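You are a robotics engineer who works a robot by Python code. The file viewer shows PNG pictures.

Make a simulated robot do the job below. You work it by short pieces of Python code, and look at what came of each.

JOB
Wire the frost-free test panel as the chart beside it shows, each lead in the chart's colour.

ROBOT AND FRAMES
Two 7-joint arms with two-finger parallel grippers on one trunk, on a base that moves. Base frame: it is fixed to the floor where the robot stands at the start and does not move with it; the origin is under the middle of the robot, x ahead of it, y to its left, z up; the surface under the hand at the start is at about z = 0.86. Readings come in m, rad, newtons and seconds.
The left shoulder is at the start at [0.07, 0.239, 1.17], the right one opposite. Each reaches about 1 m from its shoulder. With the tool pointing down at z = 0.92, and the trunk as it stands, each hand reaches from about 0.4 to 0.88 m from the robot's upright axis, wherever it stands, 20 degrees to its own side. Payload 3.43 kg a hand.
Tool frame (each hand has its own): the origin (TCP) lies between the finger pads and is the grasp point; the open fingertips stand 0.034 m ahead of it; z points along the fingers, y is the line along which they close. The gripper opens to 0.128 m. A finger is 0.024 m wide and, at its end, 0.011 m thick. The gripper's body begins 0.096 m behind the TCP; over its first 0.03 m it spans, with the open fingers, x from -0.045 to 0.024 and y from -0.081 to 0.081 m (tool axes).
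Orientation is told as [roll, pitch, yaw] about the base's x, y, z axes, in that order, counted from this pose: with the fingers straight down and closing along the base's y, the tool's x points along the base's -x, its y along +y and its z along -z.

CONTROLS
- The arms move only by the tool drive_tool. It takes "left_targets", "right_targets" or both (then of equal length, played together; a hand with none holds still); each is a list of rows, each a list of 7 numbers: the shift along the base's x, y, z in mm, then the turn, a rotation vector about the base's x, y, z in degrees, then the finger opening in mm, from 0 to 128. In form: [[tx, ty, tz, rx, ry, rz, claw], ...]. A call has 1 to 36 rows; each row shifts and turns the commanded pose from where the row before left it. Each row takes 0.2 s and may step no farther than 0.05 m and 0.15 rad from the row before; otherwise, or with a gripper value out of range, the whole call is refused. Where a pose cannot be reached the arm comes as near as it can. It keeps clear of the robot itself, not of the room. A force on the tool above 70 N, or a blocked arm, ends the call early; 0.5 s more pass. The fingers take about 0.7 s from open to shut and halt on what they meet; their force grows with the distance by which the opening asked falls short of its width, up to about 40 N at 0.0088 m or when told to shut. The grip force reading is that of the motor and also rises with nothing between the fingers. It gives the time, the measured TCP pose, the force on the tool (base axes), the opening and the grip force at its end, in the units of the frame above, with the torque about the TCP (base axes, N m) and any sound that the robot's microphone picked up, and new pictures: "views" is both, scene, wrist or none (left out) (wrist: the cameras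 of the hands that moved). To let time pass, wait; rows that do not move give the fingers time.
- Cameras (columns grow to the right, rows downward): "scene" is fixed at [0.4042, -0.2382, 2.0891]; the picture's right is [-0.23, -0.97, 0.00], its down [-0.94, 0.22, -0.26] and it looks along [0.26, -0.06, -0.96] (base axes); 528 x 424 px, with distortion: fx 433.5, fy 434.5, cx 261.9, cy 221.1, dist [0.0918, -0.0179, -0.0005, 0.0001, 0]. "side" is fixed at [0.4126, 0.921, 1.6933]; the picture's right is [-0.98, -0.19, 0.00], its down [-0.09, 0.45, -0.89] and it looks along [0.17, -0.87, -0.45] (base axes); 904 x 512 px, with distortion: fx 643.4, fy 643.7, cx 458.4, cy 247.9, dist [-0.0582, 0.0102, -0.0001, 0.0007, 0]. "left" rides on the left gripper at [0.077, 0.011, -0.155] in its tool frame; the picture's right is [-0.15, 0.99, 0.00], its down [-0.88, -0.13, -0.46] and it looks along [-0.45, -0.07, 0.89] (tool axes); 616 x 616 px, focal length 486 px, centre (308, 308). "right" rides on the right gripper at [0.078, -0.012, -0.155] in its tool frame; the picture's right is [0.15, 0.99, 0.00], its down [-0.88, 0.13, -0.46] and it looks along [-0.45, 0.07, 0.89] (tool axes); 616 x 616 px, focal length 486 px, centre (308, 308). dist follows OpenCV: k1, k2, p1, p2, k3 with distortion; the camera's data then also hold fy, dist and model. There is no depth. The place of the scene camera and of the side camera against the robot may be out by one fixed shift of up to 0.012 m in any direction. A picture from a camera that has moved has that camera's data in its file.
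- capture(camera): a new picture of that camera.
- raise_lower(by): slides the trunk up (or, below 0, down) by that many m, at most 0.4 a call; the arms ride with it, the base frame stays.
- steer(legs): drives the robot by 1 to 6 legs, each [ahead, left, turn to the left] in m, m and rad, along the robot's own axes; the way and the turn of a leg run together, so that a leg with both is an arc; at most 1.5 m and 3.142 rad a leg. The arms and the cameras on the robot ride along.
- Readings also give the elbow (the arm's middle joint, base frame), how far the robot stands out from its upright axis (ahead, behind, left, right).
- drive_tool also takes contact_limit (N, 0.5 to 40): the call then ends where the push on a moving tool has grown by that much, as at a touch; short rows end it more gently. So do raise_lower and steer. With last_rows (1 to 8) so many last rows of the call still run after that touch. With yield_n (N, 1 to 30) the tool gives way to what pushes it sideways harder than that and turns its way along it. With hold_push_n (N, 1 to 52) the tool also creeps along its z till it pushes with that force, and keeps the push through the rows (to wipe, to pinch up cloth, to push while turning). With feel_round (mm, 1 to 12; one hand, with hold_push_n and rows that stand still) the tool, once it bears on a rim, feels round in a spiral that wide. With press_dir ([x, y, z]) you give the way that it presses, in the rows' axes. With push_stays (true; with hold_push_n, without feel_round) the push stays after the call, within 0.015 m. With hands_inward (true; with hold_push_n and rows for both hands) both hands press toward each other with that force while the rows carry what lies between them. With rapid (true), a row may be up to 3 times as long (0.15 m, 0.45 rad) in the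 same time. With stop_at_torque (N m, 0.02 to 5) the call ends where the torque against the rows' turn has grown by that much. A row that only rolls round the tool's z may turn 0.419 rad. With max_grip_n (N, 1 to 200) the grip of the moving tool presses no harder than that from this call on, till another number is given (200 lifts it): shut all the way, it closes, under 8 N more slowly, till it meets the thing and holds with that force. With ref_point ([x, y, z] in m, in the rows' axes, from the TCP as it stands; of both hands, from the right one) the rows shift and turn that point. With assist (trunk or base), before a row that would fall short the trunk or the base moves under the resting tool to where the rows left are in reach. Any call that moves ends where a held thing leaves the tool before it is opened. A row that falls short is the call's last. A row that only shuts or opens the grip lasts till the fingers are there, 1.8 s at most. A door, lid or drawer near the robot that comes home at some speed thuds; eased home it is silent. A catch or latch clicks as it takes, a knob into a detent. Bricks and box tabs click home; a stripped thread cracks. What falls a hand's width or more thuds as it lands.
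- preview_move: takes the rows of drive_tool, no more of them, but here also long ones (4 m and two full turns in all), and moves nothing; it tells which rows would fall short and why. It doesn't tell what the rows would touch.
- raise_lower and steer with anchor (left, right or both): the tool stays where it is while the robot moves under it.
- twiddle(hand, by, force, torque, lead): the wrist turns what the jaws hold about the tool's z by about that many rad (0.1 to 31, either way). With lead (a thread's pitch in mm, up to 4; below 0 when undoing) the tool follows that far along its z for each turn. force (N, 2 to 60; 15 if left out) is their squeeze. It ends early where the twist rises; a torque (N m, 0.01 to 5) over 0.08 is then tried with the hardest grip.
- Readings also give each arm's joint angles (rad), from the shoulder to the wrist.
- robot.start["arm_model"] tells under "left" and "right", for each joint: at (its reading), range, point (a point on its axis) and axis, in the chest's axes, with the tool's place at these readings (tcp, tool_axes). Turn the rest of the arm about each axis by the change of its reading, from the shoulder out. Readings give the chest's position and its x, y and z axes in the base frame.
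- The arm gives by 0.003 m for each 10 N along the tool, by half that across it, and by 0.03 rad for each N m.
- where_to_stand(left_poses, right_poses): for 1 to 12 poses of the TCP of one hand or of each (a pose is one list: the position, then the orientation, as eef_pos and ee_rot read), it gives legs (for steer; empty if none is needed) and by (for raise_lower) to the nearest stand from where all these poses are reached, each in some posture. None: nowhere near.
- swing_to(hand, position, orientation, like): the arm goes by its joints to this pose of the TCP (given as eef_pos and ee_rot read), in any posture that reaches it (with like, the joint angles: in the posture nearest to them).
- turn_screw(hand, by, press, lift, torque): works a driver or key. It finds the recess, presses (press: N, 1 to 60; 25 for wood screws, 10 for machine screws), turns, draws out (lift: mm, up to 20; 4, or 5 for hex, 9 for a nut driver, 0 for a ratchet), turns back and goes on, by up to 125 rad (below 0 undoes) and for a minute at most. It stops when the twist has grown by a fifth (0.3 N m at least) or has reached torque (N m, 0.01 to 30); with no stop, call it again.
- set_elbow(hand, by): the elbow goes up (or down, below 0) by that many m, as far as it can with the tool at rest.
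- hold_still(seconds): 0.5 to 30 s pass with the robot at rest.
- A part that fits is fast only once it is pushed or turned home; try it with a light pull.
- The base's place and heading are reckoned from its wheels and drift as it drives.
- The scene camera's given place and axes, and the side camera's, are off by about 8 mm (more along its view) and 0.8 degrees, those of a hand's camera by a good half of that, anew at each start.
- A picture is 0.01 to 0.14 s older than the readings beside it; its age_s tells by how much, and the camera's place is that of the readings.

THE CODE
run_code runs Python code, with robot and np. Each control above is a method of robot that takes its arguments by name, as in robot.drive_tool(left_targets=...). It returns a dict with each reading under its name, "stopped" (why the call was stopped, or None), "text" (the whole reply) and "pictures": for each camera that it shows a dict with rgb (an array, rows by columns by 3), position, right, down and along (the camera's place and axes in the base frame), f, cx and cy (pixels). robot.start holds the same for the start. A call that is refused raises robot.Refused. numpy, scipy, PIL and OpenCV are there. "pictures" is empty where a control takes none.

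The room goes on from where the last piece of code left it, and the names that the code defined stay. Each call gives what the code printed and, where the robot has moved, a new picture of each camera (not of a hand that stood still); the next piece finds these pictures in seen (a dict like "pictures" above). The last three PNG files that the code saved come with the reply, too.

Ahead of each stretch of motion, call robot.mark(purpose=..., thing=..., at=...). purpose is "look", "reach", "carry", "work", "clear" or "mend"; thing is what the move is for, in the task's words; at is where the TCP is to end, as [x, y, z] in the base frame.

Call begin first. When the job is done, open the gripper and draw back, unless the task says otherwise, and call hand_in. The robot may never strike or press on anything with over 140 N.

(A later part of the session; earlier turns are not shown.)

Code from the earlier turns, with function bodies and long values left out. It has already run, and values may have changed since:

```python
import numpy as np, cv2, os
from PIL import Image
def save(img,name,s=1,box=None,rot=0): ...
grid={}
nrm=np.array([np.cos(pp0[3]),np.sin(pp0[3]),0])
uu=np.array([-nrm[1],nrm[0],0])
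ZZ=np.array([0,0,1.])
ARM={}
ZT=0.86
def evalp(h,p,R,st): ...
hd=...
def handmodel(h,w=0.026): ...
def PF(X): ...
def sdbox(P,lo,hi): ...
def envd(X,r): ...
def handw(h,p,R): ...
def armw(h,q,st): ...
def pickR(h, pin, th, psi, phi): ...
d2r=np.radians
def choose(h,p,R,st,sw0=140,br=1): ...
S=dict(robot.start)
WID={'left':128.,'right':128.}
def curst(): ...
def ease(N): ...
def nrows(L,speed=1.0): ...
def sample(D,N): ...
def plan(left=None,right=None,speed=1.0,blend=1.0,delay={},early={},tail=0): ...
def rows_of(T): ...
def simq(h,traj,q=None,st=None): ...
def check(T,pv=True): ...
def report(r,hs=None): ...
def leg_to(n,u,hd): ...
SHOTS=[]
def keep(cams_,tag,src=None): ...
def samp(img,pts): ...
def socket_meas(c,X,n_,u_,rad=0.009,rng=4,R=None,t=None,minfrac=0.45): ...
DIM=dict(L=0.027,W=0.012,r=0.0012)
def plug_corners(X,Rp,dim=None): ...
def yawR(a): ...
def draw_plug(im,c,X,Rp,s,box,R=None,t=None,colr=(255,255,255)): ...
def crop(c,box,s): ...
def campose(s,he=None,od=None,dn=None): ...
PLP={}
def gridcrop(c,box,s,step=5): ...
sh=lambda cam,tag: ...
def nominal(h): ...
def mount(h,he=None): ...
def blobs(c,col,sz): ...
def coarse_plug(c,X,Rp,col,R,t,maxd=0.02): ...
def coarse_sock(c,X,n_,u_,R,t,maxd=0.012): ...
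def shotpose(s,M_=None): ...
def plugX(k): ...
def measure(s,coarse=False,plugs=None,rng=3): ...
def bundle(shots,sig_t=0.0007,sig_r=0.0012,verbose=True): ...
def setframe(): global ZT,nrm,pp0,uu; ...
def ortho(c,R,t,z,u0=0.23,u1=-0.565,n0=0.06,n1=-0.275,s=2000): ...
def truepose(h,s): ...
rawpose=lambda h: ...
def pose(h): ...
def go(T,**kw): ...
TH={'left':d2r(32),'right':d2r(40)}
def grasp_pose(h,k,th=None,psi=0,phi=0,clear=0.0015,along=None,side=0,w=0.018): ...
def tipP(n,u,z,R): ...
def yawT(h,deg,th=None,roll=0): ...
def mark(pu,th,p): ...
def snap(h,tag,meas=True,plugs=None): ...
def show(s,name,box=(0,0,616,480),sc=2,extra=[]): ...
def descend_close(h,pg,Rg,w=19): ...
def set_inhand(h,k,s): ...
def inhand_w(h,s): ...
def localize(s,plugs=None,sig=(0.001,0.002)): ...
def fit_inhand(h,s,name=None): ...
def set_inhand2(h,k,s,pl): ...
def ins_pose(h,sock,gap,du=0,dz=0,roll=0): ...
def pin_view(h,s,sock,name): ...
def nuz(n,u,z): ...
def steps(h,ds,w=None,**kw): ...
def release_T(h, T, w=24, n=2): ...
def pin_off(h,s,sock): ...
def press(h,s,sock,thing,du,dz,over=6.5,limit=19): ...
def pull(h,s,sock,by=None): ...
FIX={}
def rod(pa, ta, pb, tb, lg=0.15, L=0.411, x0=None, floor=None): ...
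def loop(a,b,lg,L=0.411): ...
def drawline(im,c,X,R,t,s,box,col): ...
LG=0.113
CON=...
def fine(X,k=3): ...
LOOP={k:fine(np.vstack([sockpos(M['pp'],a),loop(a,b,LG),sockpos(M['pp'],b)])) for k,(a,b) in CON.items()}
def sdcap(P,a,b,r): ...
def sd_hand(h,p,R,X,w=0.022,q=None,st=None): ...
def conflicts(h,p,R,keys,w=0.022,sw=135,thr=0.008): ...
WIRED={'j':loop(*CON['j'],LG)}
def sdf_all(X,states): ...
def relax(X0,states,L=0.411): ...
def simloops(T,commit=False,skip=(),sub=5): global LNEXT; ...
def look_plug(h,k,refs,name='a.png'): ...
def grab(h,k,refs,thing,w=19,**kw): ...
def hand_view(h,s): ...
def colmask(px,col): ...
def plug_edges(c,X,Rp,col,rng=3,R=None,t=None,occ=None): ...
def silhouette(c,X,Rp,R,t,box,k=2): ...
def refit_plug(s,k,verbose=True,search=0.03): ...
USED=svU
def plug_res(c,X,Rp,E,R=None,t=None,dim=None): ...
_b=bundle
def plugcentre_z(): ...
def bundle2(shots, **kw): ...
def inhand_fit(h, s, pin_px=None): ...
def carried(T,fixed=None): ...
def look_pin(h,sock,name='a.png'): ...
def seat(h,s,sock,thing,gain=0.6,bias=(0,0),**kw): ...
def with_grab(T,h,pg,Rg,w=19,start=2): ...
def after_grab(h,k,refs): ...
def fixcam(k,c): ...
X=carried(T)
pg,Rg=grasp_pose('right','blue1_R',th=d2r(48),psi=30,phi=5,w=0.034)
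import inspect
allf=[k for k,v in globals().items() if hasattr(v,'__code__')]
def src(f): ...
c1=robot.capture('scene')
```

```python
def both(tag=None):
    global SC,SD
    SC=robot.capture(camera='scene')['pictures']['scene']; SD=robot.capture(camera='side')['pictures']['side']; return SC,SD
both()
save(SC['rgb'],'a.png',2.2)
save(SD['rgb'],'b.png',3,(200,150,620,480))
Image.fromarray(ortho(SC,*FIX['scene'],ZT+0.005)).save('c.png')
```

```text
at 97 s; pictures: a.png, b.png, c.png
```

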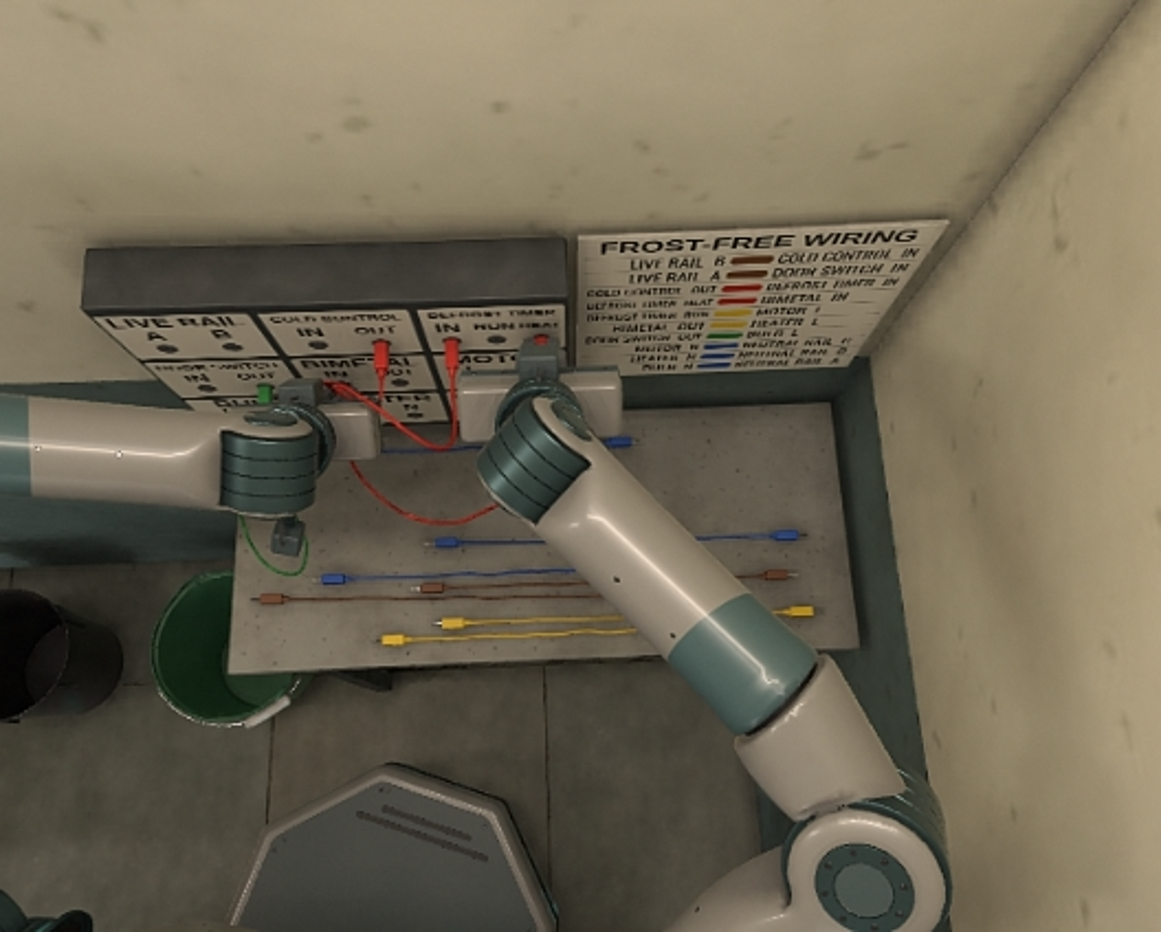

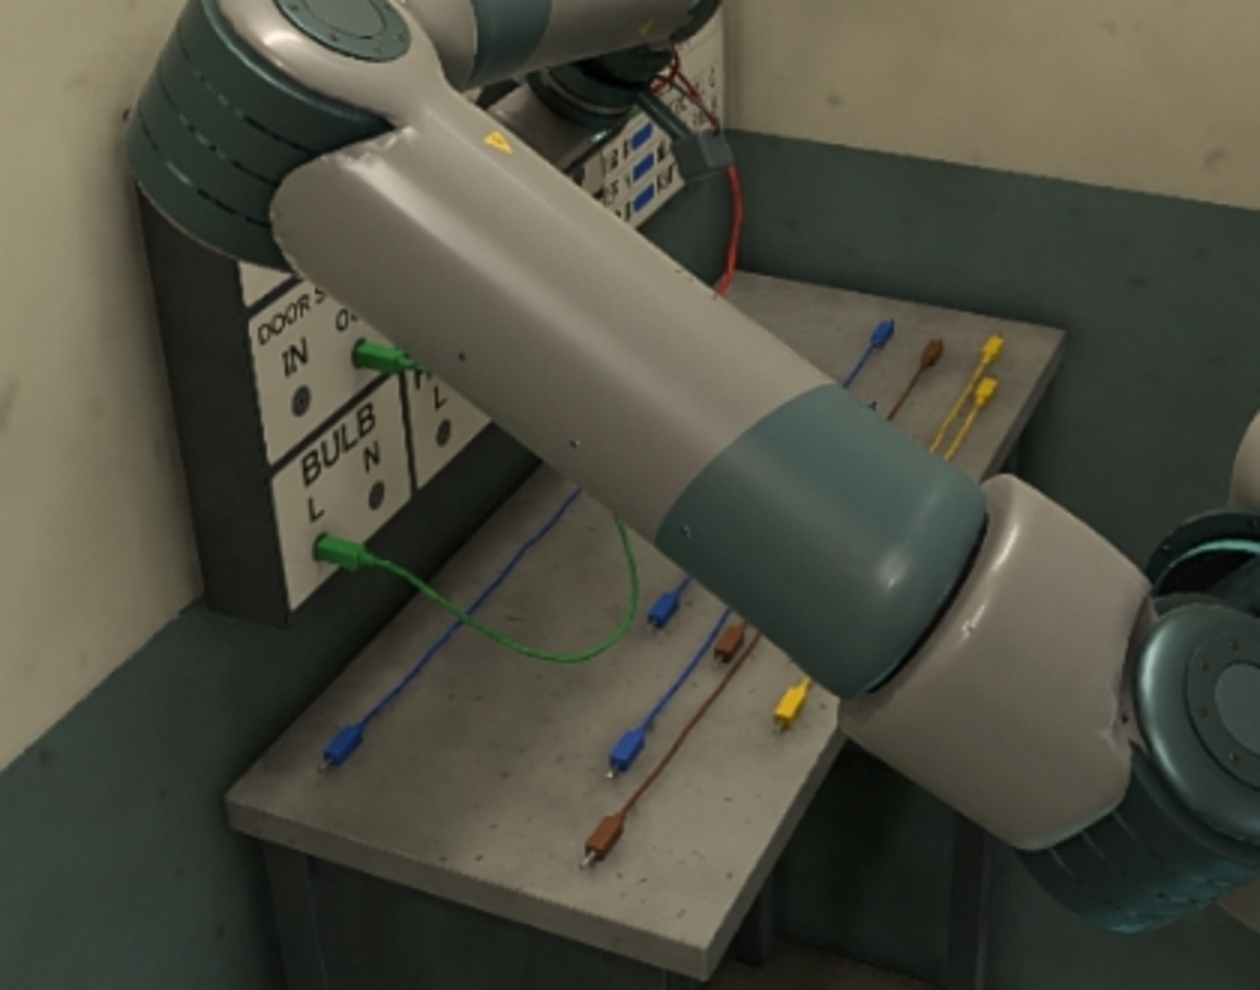

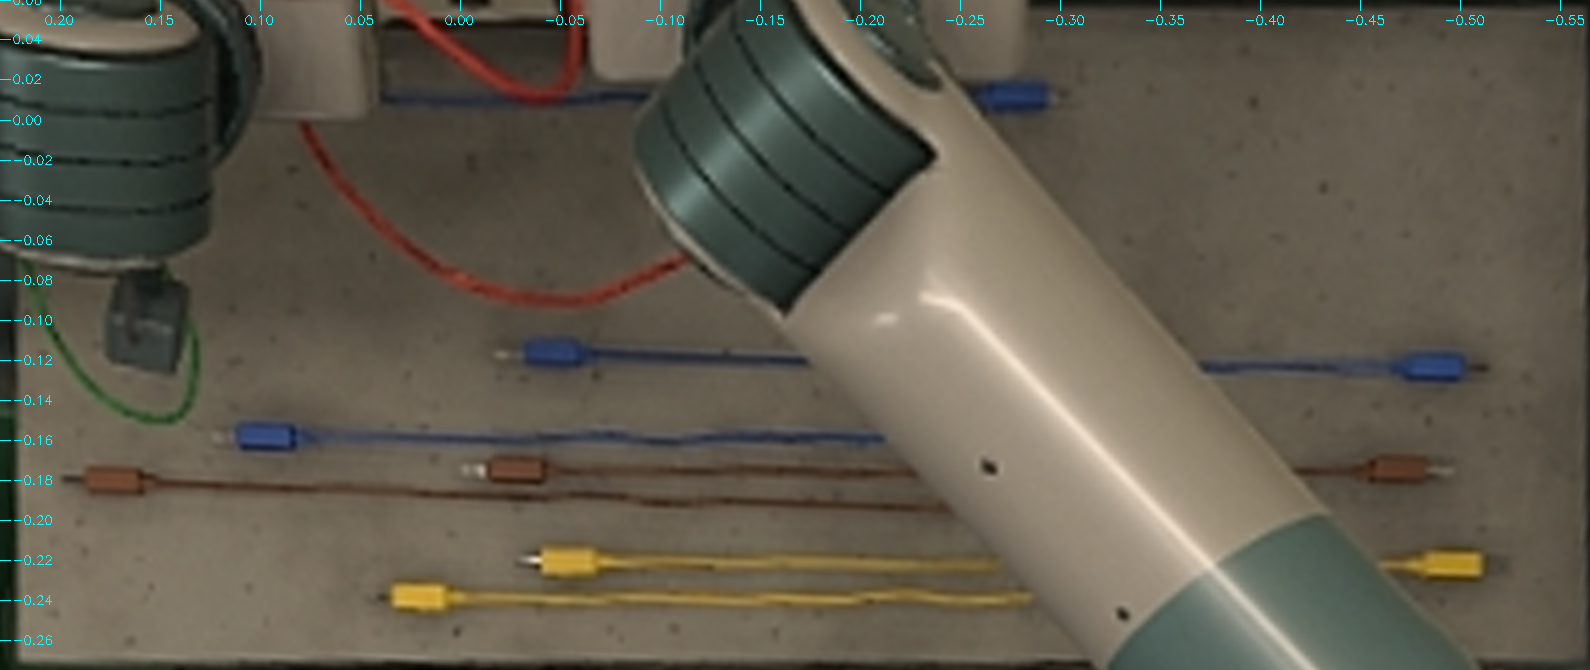

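```python
st=curst()
res_=[]
for th in (25,30,35,40,45,50,55,60):
    for phi in (0,8,15,20):
        for psi in range(0,60,2):
            p,R=grasp_pose('right','blue1_R',d2r(th),psi,phi,0.0012,w=0.024)
            e=envd(*handw('right',p,R))
            if min(e['panel'],e['wall'],e['table'])>0.008:
                m=evalp('right',p,R,st)
                print(th,phi,psi,{k:int(v*1000) for k,v in e.items() if v<0.06},np.round(m,2),conflicts('right',p,R,['j','e','g']))
                break
print(np.round(PF(LOOP['g'])[::3],3))
print(np.round(PF(LOOP['e'])[::3],3))
print(np.round(PF(LOOP['j'])[::3],3))
```

```text
25 8 58 {'panel': 8, 'wall': 32, 'table': 30} [0.84 0.15] 
25 15 44 {'panel': 9, 'wall': 31, 'table': 28} [0.82 0.15] 
25 20 32 {'panel': 8, 'wall': 31, 'table': 26} [0.77 0.15] 
30 8 58 {'panel': 8, 'wall': 35, 'table': 28} [0.79 0.14] 
30 15 42 {'panel': 8, 'wall': 32, 'table': 27} [0.72 0.15] 
30 20 32 {'panel': 8, 'wall': 33, 'table': 25} [0.69 0.15] 
35 8 56 {'panel': 9, 'wall': 37, 'table': 27} [0.68 0.14] 
35 15 42 {'panel': 8, 'wall': 34, 'table': 25} [0.62 0.15] 
35 20 32 {'panel': 8, 'wall': 34, 'table': 24} [0.61 0.16] 
40 0 54 {'panel': 10, 'wall': 35, 'table': 26} [0.61 0.17] 
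40 8 50 {'panel': 9, 'wall': 36, 'table': 25} [0.57 0.15] 
40 15 42 {'panel': 10, 'wall': 36, 'table': 23} [0.54 0.15] 
40 20 32 {'panel': 8, 'wall': 35, 'table': 22} [0.53 0.16] 
45 0 46 {'panel': 9, 'wall': 33, 'table': 24} [0.53 0.19] 
45 8 44 {'panel': 9, 'wall': 35, 'table': 23} [0.52 0.17] 
45 15 38 {'panel': 10, 'wall': 36, 'table': 21} [0.48 0.17] 
45 20 30 {'panel': 8, 'wall': 36, 'table': 20} [0.48 0.18] 
50 0 40 {'panel': 10, 'wall': 31, 'table': 22} [0.51 0.2 ] 
50 8 36 {'panel': 8, 'wall': 33, 'table': 21} [0.49 0.2 ] 
50 15 34 {'panel': 10, 'wall': 35, 'table': 19} [0.45 0.19] 
50 20 28 {'panel': 8, 'wall': 36, 'table': 18} [0.45 0.19] 
55 0 34 {'panel': 10, 'wall': 29, 'table': 20} [0.47 0.23] 
55 8 32 {'panel': 10, 'wall': 32, 'table': 18} [0.44 0.21] 
55 15 28 {'panel': 9, 'wall': 34, 'table': 17} [0.44 0.21] 
55 20 24 {'panel': 8, 'wall': 34, 'table': 16} [0.44 0.22] 
60 0 20 {'panel': 8, 'wall': 20, 'table': 12} [0.36 0.28] g:arm0
60 8 26 {'panel': 9, 'wall': 30, 'table': 11} [0.41 0.24] 
60 15 24 {'panel': 10, 'wall': 32, 'table': 10} [0.41 0.24] 
60 20 20 {'panel': 8, 'wall': 30, 'table': 9} [0.4  0.24] 
[[ 0.     0.03   1.126]
 [-0.028  0.03   1.126]
 [-0.048  0.028  1.125]
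 [-0.068  0.024  1.121]
 [-0.086  0.016  1.116]
 [-0.103  0.006  1.111]
 [-0.119 -0.007  1.106]
 [-0.131 -0.023  1.104]
 [-0.142 -0.041  1.103]
 [-0.149 -0.06   1.106]
 [-0.153 -0.079  1.111]
 [-0.154 -0.098  1.119]
 [-0.151 -0.116  1.129]
 [-0.146 -0.132  1.141]
 [-0.138 -0.145  1.154]
 [-0.128 -0.156  1.168]
 [-0.115 -0.165  1.182]
 [-0.101 -0.172  1.195]
 [-0.085 -0.178  1.207]
 [-0.067 -0.181  1.217]
 [-0.048 -0.183  1.224]
 [-0.028 -0.184  1.226]
 [ 0.    -0.184  1.226]]
[[ 0.     0.17   1.026]
 [-0.028  0.17   1.026]
 [-0.048  0.17   1.023]
 [-0.068  0.17   1.017]
 [-0.086  0.17   1.008]
 [-0.105  0.168  1.   ]
 [-0.124  0.163  0.993]
 [-0.142  0.156  0.989]
 [-0.16   0.145  0.99 ]
 [-0.174  0.132  0.997]
 [-0.183  0.119  1.01 ]
 [-0.186  0.107  1.026]
 [-0.181  0.098  1.044]
 [-0.172  0.093  1.062]
 [-0.158  0.091  1.077]
 [-0.142  0.091  1.09 ]
 [-0.125  0.094  1.101]
 [-0.107  0.098  1.11 ]
 [-0.088  0.102  1.117]
 [-0.068  0.106  1.122]
 [-0.048  0.108  1.125]
 [-0.028  0.11   1.126]
 [ 0.     0.11   1.126]]
[[ 0.    -0.03   1.226]
 [-0.028 -0.03   1.226]
 [-0.048 -0.029  1.224]
 [-0.067 -0.024  1.217]
 [-0.085 -0.019  1.208]
 [-0.101 -0.014  1.197]
 [-0.117 -0.012  1.184]
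 [-0.133 -0.012  1.171]
 [-0.148 -0.017  1.157]
 [-0.16  -0.028  1.145]
 [-0.169 -0.044  1.137]
 [-0.172 -0.064  1.134]
 [-0.169 -0.084  1.137]
 [-0.16  -0.1    1.145]
 [-0.148 -0.111  1.157]
 [-0.133 -0.116  1.171]
 [-0.117 -0.116  1.184]
 [-0.101 -0.113  1.197]
 [-0.085 -0.109  1.208]
 [-0.067 -0.104  1.217]
 [-0.048 -0.099  1.224]
 [-0.028 -0.098  1.226]
 [ 0.    -0.098  1.226]]
at 97 s; pictures: none, as the robot has not moved
```

```python
def parts(h,p,R):
    X,r=handw(h,p,R); P=PF(X); d=sdbox(P,(0,-.211,ZT+.135),(.06,.211,ZT+.452))-r; i=d.argmin(); return int(d[i]*1000),np.round((X[i]-p)@R,3),np.round(P[i],3)
for th,psi in ((50,40),(55,34),(55,30),(55,25),(58,25),(58,20),(60,20)):
    p,R=grasp_pose('right','blue1_R',d2r(th),psi,0,0.0012,w=0.03)
    print(th,psi,parts('right',p,R),'hover',parts('right',p+0.015*ZZ,R)[0],parts('right',p+0.015*ZZ-0.012*nrm,R)[0],{k:int(v*1000) for k,v in envd(*handw('right',p,R)).items()})
    q,m=choose('right',p,R,st,135); print('   ',np.round(q,2),np.round(m,2),{k:int(v*1000) for k,v in envd(*armw('right',q,st)).items()})
print(ARM['right']['rng'].T)
for th in (40,50,55,60):
  for roll in (0,30,45):
    R=yawT('right',0,th,roll); p=tipP(-0.016,-0.097,1.026,R); print(th,roll,np.round(evalp('right',p,R,st),2),conflicts('right',p,R,['j','e','g']))
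cl=robot.capture(camera='left')['pictures']['left']; cr=robot.capture(camera='right')['pictures']['right']
Image.fromarray(np.hstack([cl['rgb'][::-1,::-1],cr['rgb'][::-1,::-1]])).save('a.png')
```

```text
50 40 (10, array([-0.025,  0.06 , -0.118]), array([-0.006, -0.165,  0.986])) hover 0 10 {'panel': 10, 'wall': 31, 'rwall': 278, 'table': 22}
    [ 1.84  0.14 -2.36  1.58 -2.16  1.22 -0.91] 0.2 {'panel': 70, 'wall': 125, 'rwall': 208, 'table': 133}
55 34 (10, array([-0.025,  0.06 , -0.139]), array([-0.009, -0.141,  0.99 ])) hover 1 10 {'panel': 10, 'wall': 29, 'rwall': 283, 'table': 20}
    [ 1.8   0.08 -2.37  1.52 -2.16  1.34 -0.83] 0.2 {'panel': 61, 'wall': 116, 'rwall': 232, 'table': 115}
55 30 (4, array([-0.025,  0.06 , -0.15 ]), array([-0.004, -0.133,  0.996])) hover -4 3 {'panel': 4, 'wall': 27, 'rwall': 286, 'table': 20}
    [ 1.8   0.04 -2.38  1.46 -2.09  1.35 -0.81] 0.18 {'panel': 48, 'wall': 103, 'rwall': 247, 'table': 115}
55 25 (-1, array([-0.025,  0.06 , -0.15 ]), array([ 0.009, -0.132,  0.996])) hover -10 -4 {'panel': -1, 'wall': 24, 'rwall': 289, 'table': 20}
    [ 1.76  0.03 -2.33  1.39 -2.06  1.43 -0.83] 0.24 {'panel': 31, 'wall': 86, 'rwall': 252, 'table': 115}
58 25 (5, array([-0.025,  0.06 , -0.15 ]), array([ 0.006, -0.127,  0.989])) hover -6 1 {'panel': 5, 'wall': 25, 'rwall': 290, 'table': 18}
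    [ 1.77 -0.02 -2.4   1.39 -2.05  1.42 -0.78] 0.17 {'panel': 34, 'wall': 89, 'rwall': 268, 'table': 104}
58 20 (5, array([-0.025,  0.049, -0.15 ]), array([ 0.01 , -0.13 ,  0.989])) hover -9 -7 {'panel': 5, 'wall': 19, 'rwall': 293, 'table': 18}
    [ 1.73 -0.03 -2.35  1.3  -2.02  1.49 -0.8 ] 0.22 {'panel': 15, 'wall': 70, 'rwall': 274, 'table': 104}
60 20 (8, array([-0.045,  0.022, -0.124]), array([-0.006, -0.167,  0.988])) hover -4 -4 {'panel': 8, 'wall': 20, 'rwall': 294, 'table': 12}
    [ 1.72 -0.04 -2.35  1.3  -2.05  1.52 -0.79] 0.21 {'panel': 17, 'wall': 72, 'rwall': 277, 'table': 96}
[[-1.1519 -0.4014 -2.5656  0.0349 -2.8623 -2.0071 -3.002 ]
 [ 2.9671  2.5656  2.5656  2.5133  2.8623  2.0071  3.002 ]]
40 0 [0.64 0.18] j:wrist-10 g:body-9
40 30 [0.66 0.12] j:body-5 g:wrist-8
40 45 [0.69 0.1 ] g:body-3
50 0 [0.51 0.17] j:wrist-18 g:body-14
50 30 [0.53 0.11] j:body-5 g:body-14
50 45 [0.55 0.1 ] g:body-3
55 0 [0.42 0.16] j:wrist-17 g:body-19
55 30 [0.44 0.11] j:body-5 g:body-19
55 45 [0.42 0.1 ] g:body-3
60 0 [0.26 0.16] j:wrist-7 g:body-22
60 30 [0.28 0.11] j:body-3 g:body-17
60 45 [0.22 0.1 ] g:body-2
at 97 s; pictures: a.png
```

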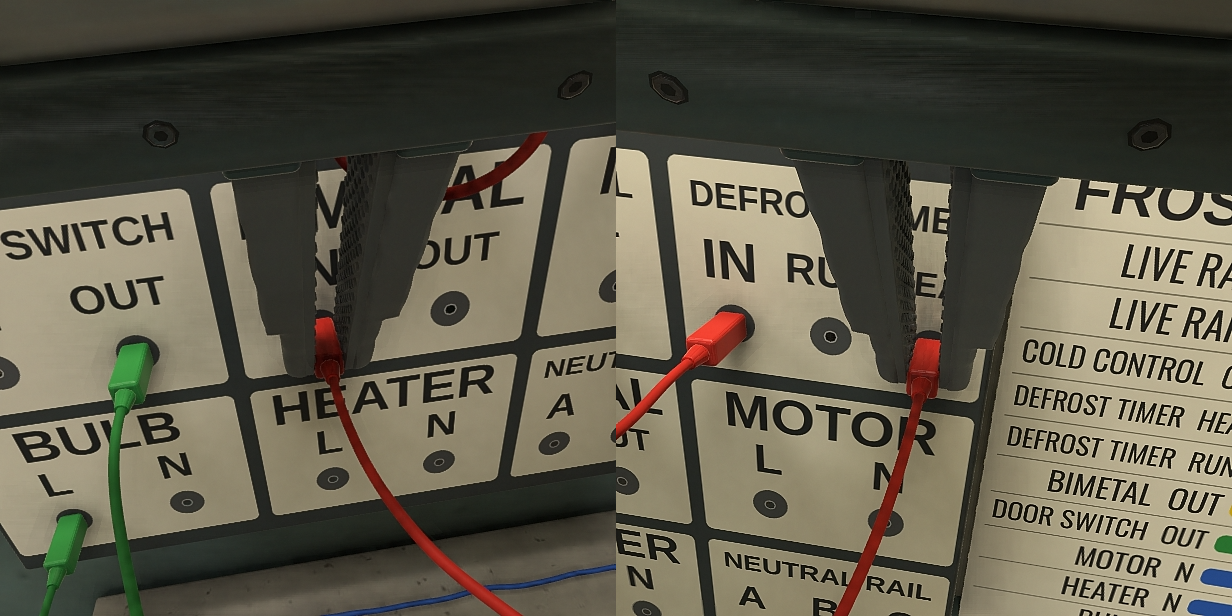

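```python
WID['left']=24; WID['right']=24
pl,Rl=pose('left'); pr,Rr=pose('right')
def slant(k,th=55,psi=33,e=-0.002,side=-0.001,clear=0.0013):
    X,Rp=plugX(k); t=d2r(th); R=pickR('right',Rp[:,0],t,d2r(psi),0); hd=R[:,2]*[1,1,0]; hd/=np.linalg.norm(hd); yd=np.cross(ZZ,hd)
    tip=np.r_[X[:2],ZT+clear+0.0116*np.sin(t)]+(e+0.0116*np.cos(t))*hd+side*yd
    return tip-0.034*R[:,2],R
pg,Rg=slant('blue1_R'); print(parts('right',pg,Rg))
ph=pg+nuz(-0.016,0.004,0.016); print(parts('right',ph,Rg))
R2=yawT('right',-8);R3=yawT('right',-32,47);R4=yawT('right',-53,54)
RW=[(pr+nuz(-0.022,0,0.034),Rr,24),(tipP(-0.11,-0.25,1.25,R2),R2,26),(tipP(-0.15,-0.35,1.06,R3),R3,30),(tipP(-0.085,-0.31,0.90,R4),R4,36),(ph,Rg,36)]
L2=yawT('left',10)
LW=[(pl+nuz(-0.022,0,0.034),Rl,24),(tipP(-0.12,0.04,1.165,Rl),Rl,24),(tipP(-0.205,0.06,1.15,L2),L2,24)]
T=plan(left=LW,right=RW,early={'left':8})
for h in T:
    p,R,_=T[h][0]; T[h]=[T[h][0]]+[(p,R,24)]*2+T[h][1:]
check(T); simloops(T)
```

```text
(6, array([-0.025,  0.06 , -0.139]), array([-0.005, -0.143,  0.99 ]))
(9, array([-0.025,  0.06 , -0.107]), array([-0.007, -0.162,  0.987]))
left rows 18 {'h_panel': 25} jointmargin 0.31 (j4) qend [ 2.42  0.32 -1.79  2.21 -1.28  1.56 -0.87]
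right rows 18 {'h_panel': 9, 'h_wall': 43, 'h_table': 36, 'a_rwall': 21} jointmargin 0.31 (j4) qend [ 1.66  0.22 -2.06  1.58 -2.34  1.58 -0.97]
arm-arm min 97 mm at row 0; tips apart max 0.474
preview: every row is in reach
 loop j min gap 21 mm, max push 0 mm, end [0. 0. 0.] 
 loop g min gap 19 mm, max push 0 mm, end [0. 0. 0.]
at 97 s; pictures: scene, side
```

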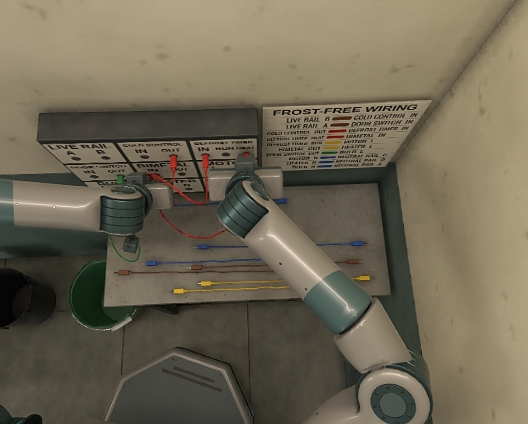

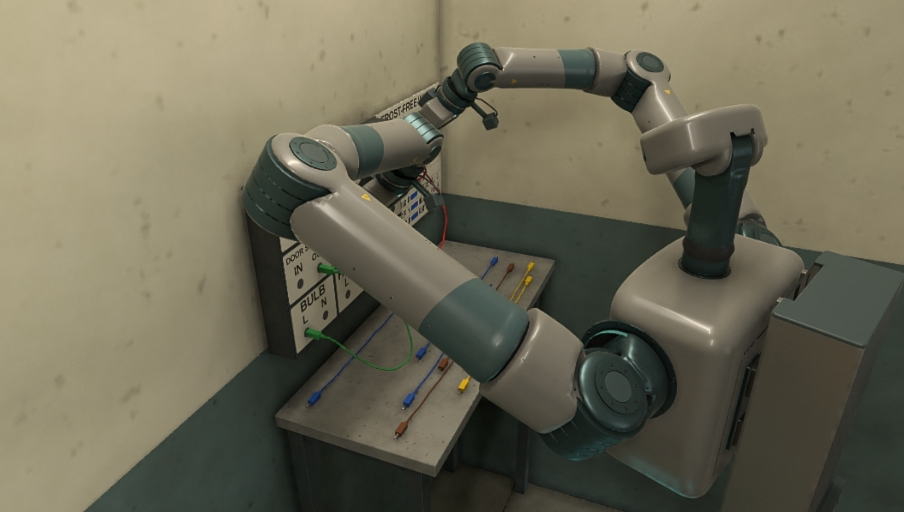

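```python
pg,Rg=slant('blue1_R',55,35,-0.002,-0.002); print(parts('right',pg,Rg))
ph=pg+nuz(-0.024,0.008,0.017); print(parts('right',ph,Rg))
R2=yawT('right',-18);R3=yawT('right',-42,47);R4=yawT('right',-53,54)
RW=[(pr+nuz(-0.022,0,0.034),Rr,24),(tipP(-0.10,-0.26,1.25,R2),R2,26),(tipP(-0.135,-0.37,1.06,R3),R3,30),(tipP(-0.085,-0.31,0.895,R4),R4,38),(ph,Rg,38)]
T=plan(left=LW,right=RW,early={'left':7})
for h in T:
    p,R,_=T[h][0]; T[h]=[T[h][0]]+[(p,R,24)]*2+T[h][1:]
check(T); simloops(T)
Q=simq('right',T['right']); print([int(envd(*armw('right',q,st))['rwall']*1000) for q in Q])
print([parts('right',p,R)[0] for p,R,w in T['right']])
```

```text
(11, array([-0.025,  0.06 , -0.139]), array([-0.011, -0.144,  0.99 ]))
(18, array([-0.025,  0.06 , -0.096]), array([-0.015, -0.166,  0.982]))
left rows 18 {'h_panel': 25} jointmargin 0.31 (j4) qend [ 2.43  0.32 -1.79  2.21 -1.28  1.56 -0.87]
right rows 18 {'h_panel': 18, 'h_wall': 53, 'h_table': 37, 'a_rwall': 42} jointmargin 0.40 (j4) qend [ 1.71  0.22 -2.12  1.64 -2.32  1.55 -0.93]
arm-arm min 97 mm at row 0; tips apart max 0.467
preview: every row is in reach
 loop j min gap 21 mm, max push 0 mm, end [0. 0. 0.] 
 loop g min gap 19 mm, max push 0 mm, end [0. 0. 0.] 
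[112, 112, 112, 111, 104, 92, 79, 68, 58, 49, 42, 42, 55, 73, 94, 120, 152, 172, 180]
[27, 27, 27, 36, 58, 81, 101, 116, 129, 145, 157, 156, 141, 123, 107, 85, 48, 26, 18]
at 97 s; pictures: scene, side
```

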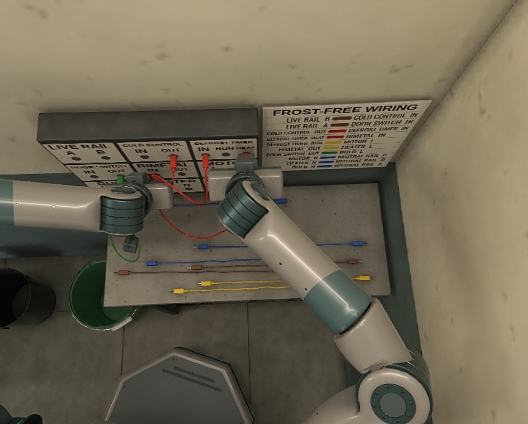

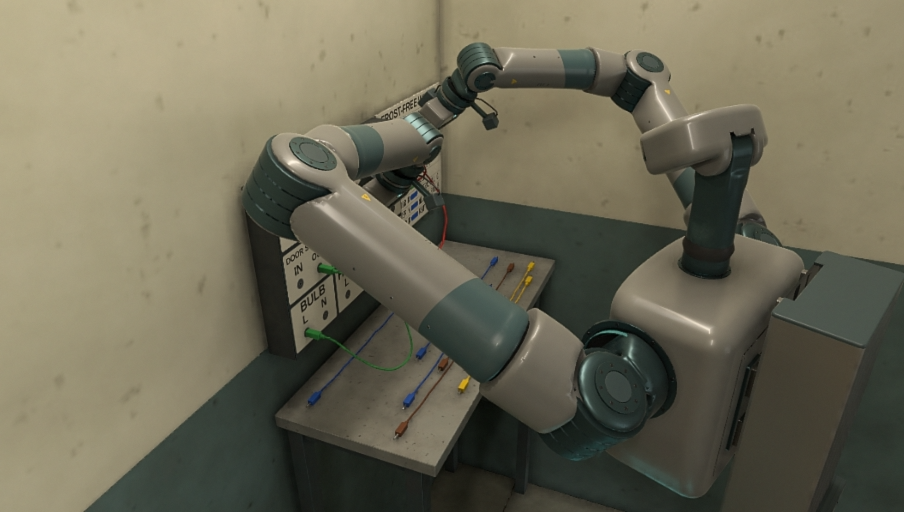

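```python
def run_release(T,hs,thing,nxt,at,n=2):
    A={h:T[h][:n+1] for h in hs}; B={h:T[h][n:] for h in T}
    mark('clear',thing,T[hs[0]][min(n+4,len(T[hs[0]])-1)][0]); go(A)
    mark(*nxt,at); return go(B)
r=run_release(T,['left','right'],'red lead BIMETAL IN - DEFROST TIMER HEAT',('reach','blue lead for BULB N - NEUTRAL RAIL A'),ph)
s=look_plug('right','blue1_R',['blue2_R'],None)
show(s,'a.png',(0,0,616,616),2)
```

```text
left err mm(n,u,z) [ 0.1 -0.1  1.1] deg [0.21 0.03 0.11]
right err mm(n,u,z) [ 0.9 -1.6 -1.3] deg [0.03 0.53 0.02]
  > left joints allow a turn about the tool's z of: [1.571, -4.363]
  > right joints allow a turn about the tool's z of: [5.236, -0.698]
left tip [-0.0179  0.0301  1.1275] F(n,u,z) [ 0.8 -0.6 -0.8] w 0.0235 g 0.1 q [ 2.22  0.44 -1.91  1.86 -1.58  1.45 -1.42] el [-0.174  0.367  1.403]
right tip [-0.0146 -0.1832  1.2293] F(n,u,z) [ 0.9  0.2 -0.9] w 0.025 g 0.1 q [ 2.19  0.5  -1.76  1.63 -1.53  1.16 -2.31] el [-0.457 -0.389  1.39 ]
t 98.8 chest z 1.1668
left err mm(n,u,z) [ 0.1 -1.1  3.4] deg [0.15 0.26 0.08]
right err mm(n,u,z) [-0.5 -0.9 -0.2] deg [ 0.38  0.27 -0.32]
  > left joints allow a turn about the tool's z of: [2.094, -4.189]
  > right joints allow a turn about the tool's z of: [4.363, -2.269]
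left tip [-0.205  0.06   1.15 ] F(n,u,z) [0.7 0.4 0. ] w 0.0239 g 0.1 q [ 2.43  0.32 -1.78  2.2  -1.27  1.56 -0.88] el [-0.239  0.34   1.482]
right tip [-0.0111 -0.2754  0.8868] F(n,u,z) [0.  0.3 0.2] w 0.0374 g 0.0 q [ 1.71  0.22 -2.11  1.65 -2.31  1.56 -0.93] el [-0.328 -0.323  1.207]
t 102.6 chest z 1.1665
Traceback (most recent call last):
  File "code42", line 4, in look_plug
    s=snap(h,'h_'+k,meas=False); localize(s,refs); refit_plug(s,k); CMD[h]=truepose(h,s)
                                 ~~~~~~~~^^^^^^^^
  File "code29", line 6, in localize
    measure(s,plugs=plugs if plugs is not None else [],rng=rg)
    ~~~~~~~^^^^^^^^^^^^^^^^^^^^^^^^^^^^^^^^^^^^^^^^^^^^^^^^^^^
  File "code21", line 44, in measure
    X=sockpos(M['pp'],n)
  File "code5", line 11, in sockpos
    r,m,s2,s3=grid[n]
              ~~~~^^^
KeyError: 'save'
at 103 s; pictures: scene, right, left, side
```

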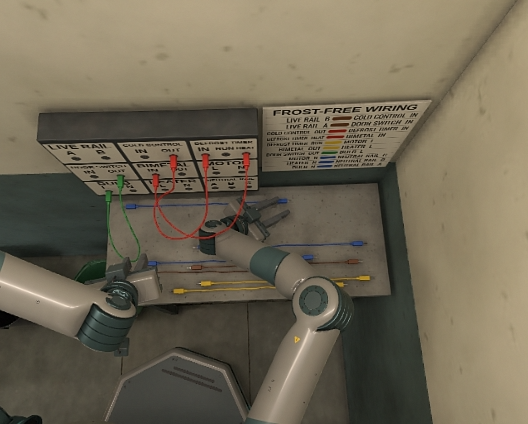

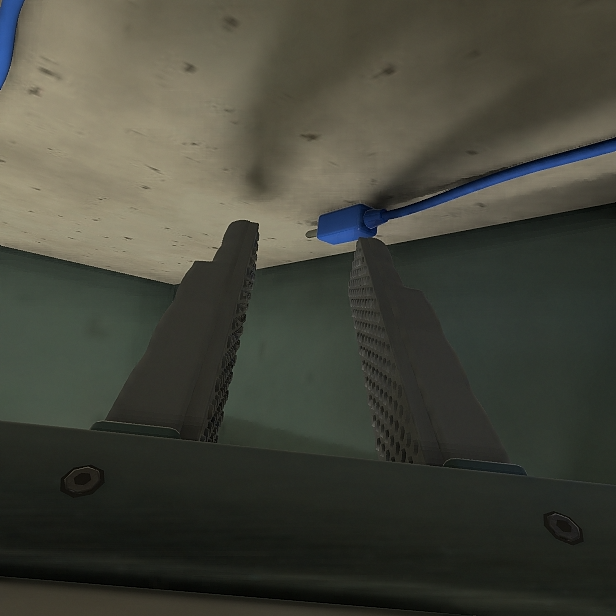

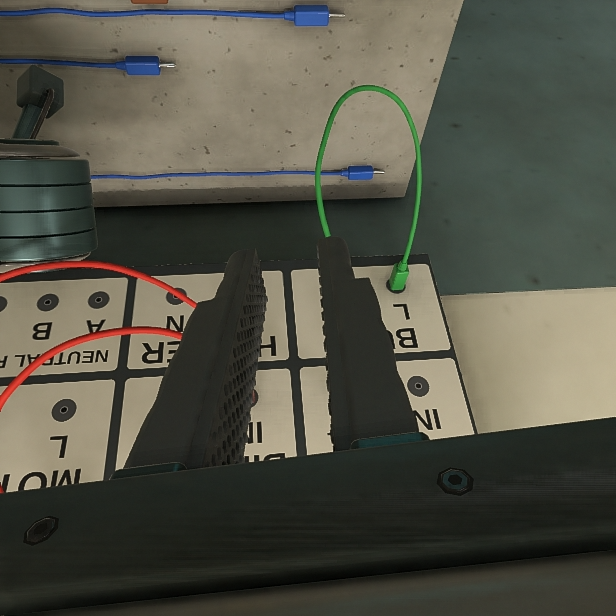

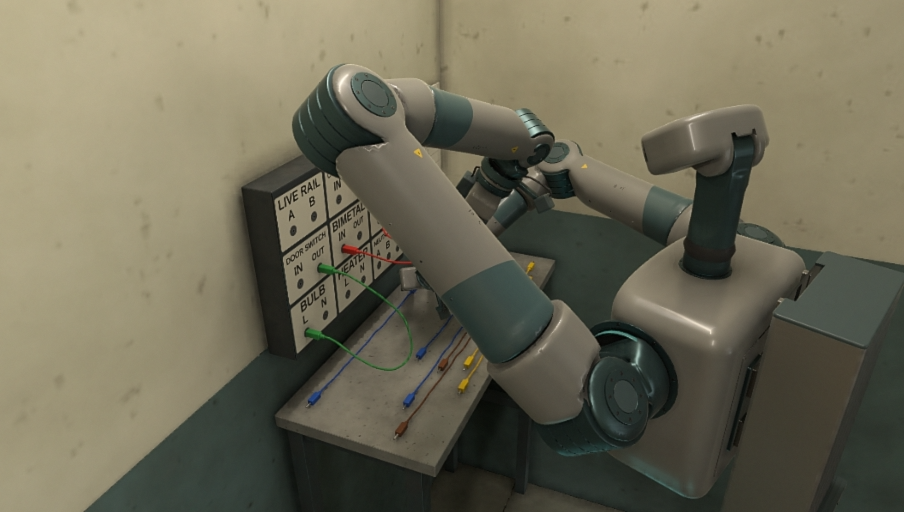

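```python
names=list(grid)
import dis
mine=set('allf k res_ src both SC SD parts st m e q cl cr R2 R3 R4 L2 RW LW Q pl pr Rl Rr names ph pg Rg th psi phi roll p R h c1 c2 f_ slant'.split())
for k_ in allf:
    fn=globals()[k_]
    if fn.__code__.co_filename.startswith('code'):
        def gl(co):
            o={i.argval for i in dis.get_instructions(co) if i.opname=='LOAD_GLOBAL'}
            for c_ in co.co_consts:
                if hasattr(c_,'co_code'): o|=gl(c_)
            return o
        x=gl(fn.__code__)&mine
        if x: print(k_,x)
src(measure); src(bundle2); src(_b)
SHOTS.pop()
s=look_plug('right','blue1_R',[],None)
show(s,'a.png',(200,130,460,300),5)
```

```text
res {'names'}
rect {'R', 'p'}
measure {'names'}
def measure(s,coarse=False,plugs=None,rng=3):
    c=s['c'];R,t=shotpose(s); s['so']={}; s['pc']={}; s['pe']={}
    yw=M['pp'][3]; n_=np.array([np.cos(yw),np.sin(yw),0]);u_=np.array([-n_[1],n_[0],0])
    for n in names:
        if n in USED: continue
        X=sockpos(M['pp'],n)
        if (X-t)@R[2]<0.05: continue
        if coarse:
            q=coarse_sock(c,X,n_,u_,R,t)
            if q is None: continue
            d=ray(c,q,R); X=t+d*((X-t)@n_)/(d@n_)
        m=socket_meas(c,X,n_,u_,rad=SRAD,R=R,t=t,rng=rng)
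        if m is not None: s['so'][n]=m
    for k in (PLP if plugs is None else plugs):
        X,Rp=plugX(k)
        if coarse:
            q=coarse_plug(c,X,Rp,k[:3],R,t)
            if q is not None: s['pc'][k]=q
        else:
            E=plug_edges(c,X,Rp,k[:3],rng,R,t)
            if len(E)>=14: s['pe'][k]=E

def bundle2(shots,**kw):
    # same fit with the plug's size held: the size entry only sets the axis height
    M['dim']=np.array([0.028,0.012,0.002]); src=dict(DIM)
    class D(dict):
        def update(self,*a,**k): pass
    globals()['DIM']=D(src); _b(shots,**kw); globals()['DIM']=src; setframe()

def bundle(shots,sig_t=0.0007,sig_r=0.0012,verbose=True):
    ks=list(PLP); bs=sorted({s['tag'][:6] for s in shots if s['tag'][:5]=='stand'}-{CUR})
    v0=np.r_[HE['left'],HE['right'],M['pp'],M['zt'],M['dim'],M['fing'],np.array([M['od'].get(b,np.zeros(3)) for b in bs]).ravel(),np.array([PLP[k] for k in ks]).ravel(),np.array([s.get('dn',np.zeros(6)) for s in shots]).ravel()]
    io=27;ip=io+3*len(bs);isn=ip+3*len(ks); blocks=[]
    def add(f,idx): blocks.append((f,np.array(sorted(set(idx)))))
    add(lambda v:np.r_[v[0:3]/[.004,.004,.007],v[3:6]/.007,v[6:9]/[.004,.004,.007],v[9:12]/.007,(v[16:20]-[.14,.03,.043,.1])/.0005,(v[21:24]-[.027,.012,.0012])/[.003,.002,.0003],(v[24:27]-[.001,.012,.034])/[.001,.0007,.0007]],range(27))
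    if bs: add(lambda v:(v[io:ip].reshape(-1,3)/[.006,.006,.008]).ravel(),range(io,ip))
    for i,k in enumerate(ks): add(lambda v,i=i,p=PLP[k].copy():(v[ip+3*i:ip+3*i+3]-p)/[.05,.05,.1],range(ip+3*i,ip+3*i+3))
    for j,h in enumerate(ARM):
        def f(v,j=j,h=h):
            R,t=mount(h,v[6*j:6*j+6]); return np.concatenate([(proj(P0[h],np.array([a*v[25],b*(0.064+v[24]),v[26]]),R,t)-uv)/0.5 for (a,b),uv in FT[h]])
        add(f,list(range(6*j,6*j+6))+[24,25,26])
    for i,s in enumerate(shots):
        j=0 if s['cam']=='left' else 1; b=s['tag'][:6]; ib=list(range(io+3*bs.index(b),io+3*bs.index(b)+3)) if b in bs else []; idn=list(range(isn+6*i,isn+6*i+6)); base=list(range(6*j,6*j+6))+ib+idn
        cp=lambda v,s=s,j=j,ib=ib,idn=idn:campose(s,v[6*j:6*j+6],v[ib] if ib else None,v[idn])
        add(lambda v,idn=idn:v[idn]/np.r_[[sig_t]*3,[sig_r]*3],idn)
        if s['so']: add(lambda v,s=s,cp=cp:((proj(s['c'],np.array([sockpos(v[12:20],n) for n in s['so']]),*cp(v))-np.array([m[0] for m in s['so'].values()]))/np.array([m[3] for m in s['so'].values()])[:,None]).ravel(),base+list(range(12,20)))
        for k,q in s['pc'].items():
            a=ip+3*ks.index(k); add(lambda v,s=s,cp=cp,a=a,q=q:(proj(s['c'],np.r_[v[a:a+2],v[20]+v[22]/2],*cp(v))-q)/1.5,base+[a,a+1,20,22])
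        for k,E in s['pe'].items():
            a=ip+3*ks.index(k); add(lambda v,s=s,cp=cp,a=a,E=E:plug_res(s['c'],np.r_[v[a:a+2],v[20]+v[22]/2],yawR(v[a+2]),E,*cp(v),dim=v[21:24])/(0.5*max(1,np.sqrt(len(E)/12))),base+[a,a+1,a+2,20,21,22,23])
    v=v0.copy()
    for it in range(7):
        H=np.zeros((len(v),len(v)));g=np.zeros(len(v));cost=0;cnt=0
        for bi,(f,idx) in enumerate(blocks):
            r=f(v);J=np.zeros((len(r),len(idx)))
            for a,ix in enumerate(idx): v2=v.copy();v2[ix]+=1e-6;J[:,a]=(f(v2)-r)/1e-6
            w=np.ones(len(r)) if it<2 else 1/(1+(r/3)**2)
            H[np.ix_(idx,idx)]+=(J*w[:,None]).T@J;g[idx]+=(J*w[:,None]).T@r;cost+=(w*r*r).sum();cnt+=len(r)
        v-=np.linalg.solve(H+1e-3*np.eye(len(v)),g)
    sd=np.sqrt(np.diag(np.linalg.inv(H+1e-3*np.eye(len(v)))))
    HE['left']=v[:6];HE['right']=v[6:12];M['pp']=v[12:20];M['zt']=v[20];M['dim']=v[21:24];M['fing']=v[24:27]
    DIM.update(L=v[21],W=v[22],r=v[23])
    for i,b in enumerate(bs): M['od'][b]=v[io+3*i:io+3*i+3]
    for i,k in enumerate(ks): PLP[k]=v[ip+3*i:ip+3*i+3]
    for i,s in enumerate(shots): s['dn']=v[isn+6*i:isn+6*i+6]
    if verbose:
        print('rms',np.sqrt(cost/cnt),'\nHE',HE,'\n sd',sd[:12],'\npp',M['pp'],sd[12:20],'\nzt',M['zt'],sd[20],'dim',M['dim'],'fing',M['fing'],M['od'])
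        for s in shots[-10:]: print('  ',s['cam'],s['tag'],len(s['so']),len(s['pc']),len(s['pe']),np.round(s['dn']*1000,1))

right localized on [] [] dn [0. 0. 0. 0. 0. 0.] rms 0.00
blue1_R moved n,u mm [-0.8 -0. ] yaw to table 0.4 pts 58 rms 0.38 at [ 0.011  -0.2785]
at 103 s; pictures: a.png
```

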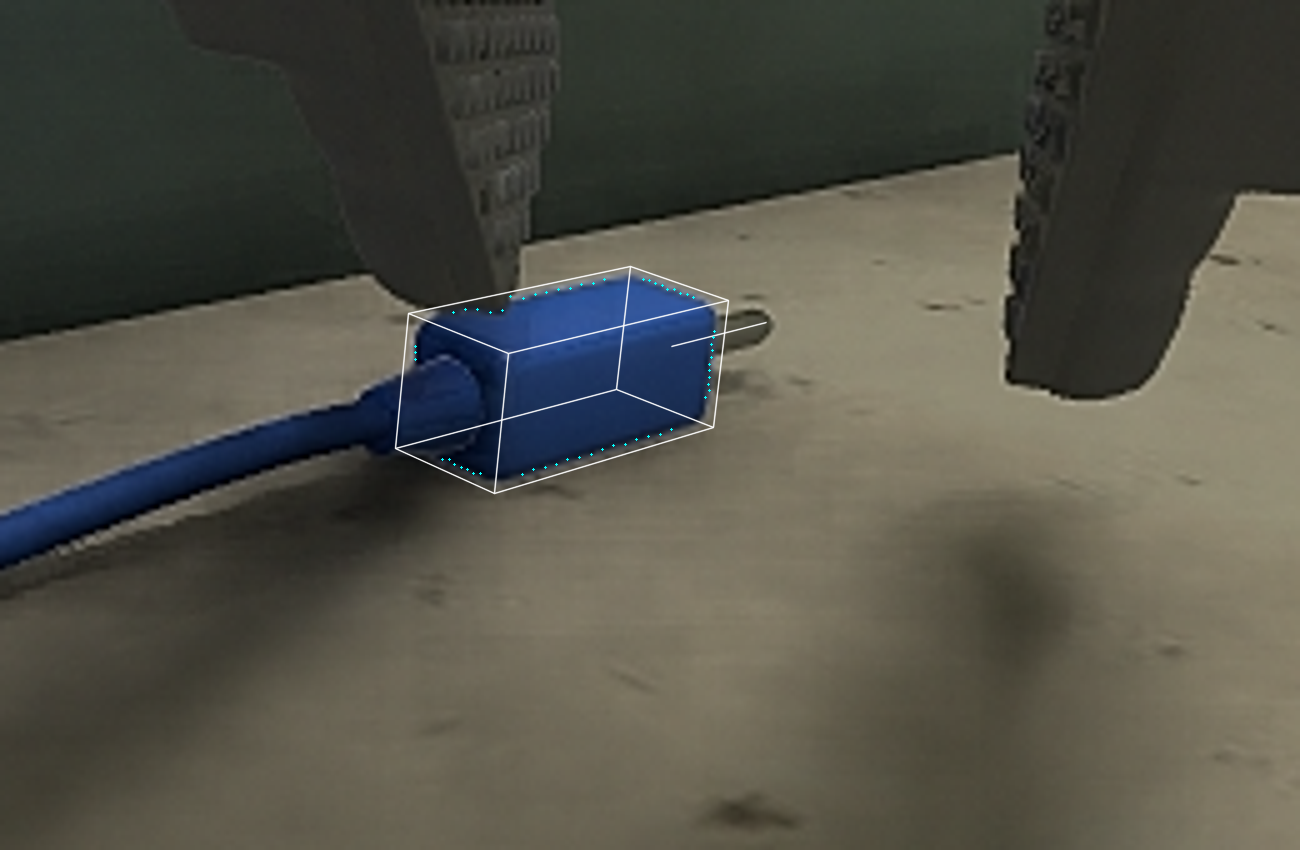

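```python
pg,Rg=slant('blue1_R',55,35,-0.002,-0.002)
T=plan(right=[(pg+nuz(-0.003,0.001,0.0135),Rg,38),(pg,Rg,38)],speed=0.2,blend=0.08)
print([parts('right',p,R)[0] for p,R,w in T['right']]); print(np.round(np.array([[nrm,uu,ZZ]@(p-pg) for p,R,w in T['right']])*1000,1))
mark('reach','blue lead for BULB N - NEUTRAL RAIL A',pg)
r=go(T,contact_limit=8); print(r['stopped'])
s=snap('right','g0_blue1_R',meas=False); s['dn']=np.zeros(6); refit_plug(s,'blue1_R'); show(s,'a.png',(180,130,440,300),5)
p,R=truepose('right',s); X,Rp=plugX('blue1_R'); hd=R[:,2]*[1,1,0]; hd/=np.linalg.norm(hd); tp=p+0.034*R[:,2]
print('e',(tp-X)@hd-0.0116*np.cos(d2r(55)),'side',(tp-X)@np.cross(ZZ,hd),'low',tp[2]-0.0116*np.sin(d2r(55))-ZT)
```

```text
[19, 17, 13, 8, 9, 11, 13]
[[-24.1   8.5  16.7]
 [-21.1   7.4  16.2]
 [-14.3   5.   15.2]
 [ -6.1   2.1  13.9]
 [ -1.6   0.5   7.3]
 [ -0.4   0.1   2. ]
 [  0.    0.    0. ]]
right err mm(n,u,z) [-0.1 -0.2 -0. ] deg [-0.15 -0.1   0.13]
  > right joints allow a turn about the tool's z of: [4.363, -2.269]
right tip [ 0.0121 -0.2834  0.8698] F(n,u,z) [-1.1  0.3  0.3] w 0.0374 g 0.2 q [ 1.67  0.2  -2.13  1.55 -2.35  1.5  -0.97] el [-0.322 -0.317  1.196]
t 104.6 chest z 1.1665
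None
Traceback (most recent call last):
  File "code77", line 7, in <module>
    s=snap('right','g0_blue1_R',meas=False); s['dn']=np.zeros(6); refit_plug(s,'blue1_R'); show(s,'a.png',(180,130,440,300),5)
                                                                  ~~~~~~~~~~^^^^^^^^^^^^^
  File "code45", line 54, in refit_plug
    s['pe'][k]=E; d=np.r_[PLP[k][:2]-old[:2],0]
    ~^^^^^^
KeyError: 'pe'
at 105 s; pictures: scene, right, side
```

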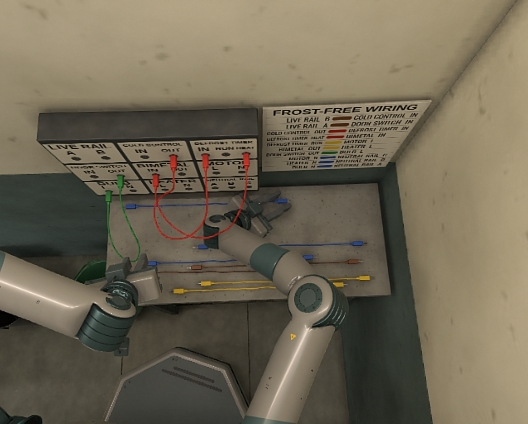

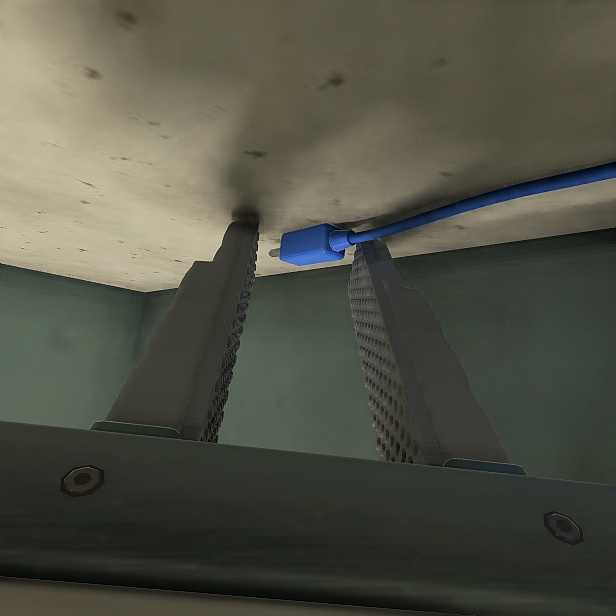

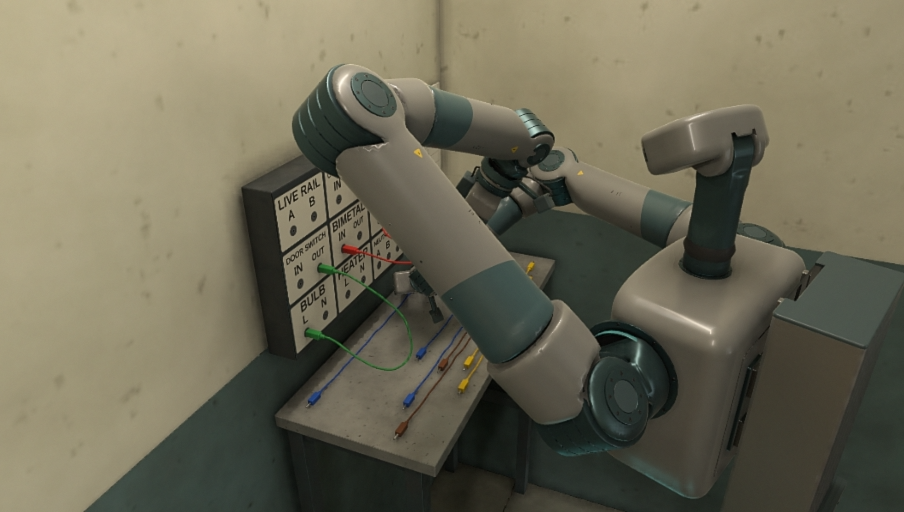

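```python
s=SHOTS[-1]; s['pe']={}; s['so']={}; refit_plug(s,'blue1_R'); show(s,'a.png',(200,170,420,310),6)
p,R=truepose('right',s); X,Rp=plugX('blue1_R'); hd=R[:,2]*[1,1,0]; hd/=np.linalg.norm(hd); tp=p+0.034*R[:,2]
print('e',(tp-X)@hd-0.0116*np.cos(d2r(55)),'side',(tp-X)@np.cross(ZZ,hd),'low',tp[2]-0.0116*np.sin(d2r(55))-ZT)
```

```text
blue1_R moved n,u mm [-0. -0.] yaw to table -0.3 pts 61 rms 0.22 at [ 0.0121 -0.2778]
e -0.0031057929253876706 side -0.002017855546227671 low 0.0009700638481831003
at 105 s; pictures: a.png
```

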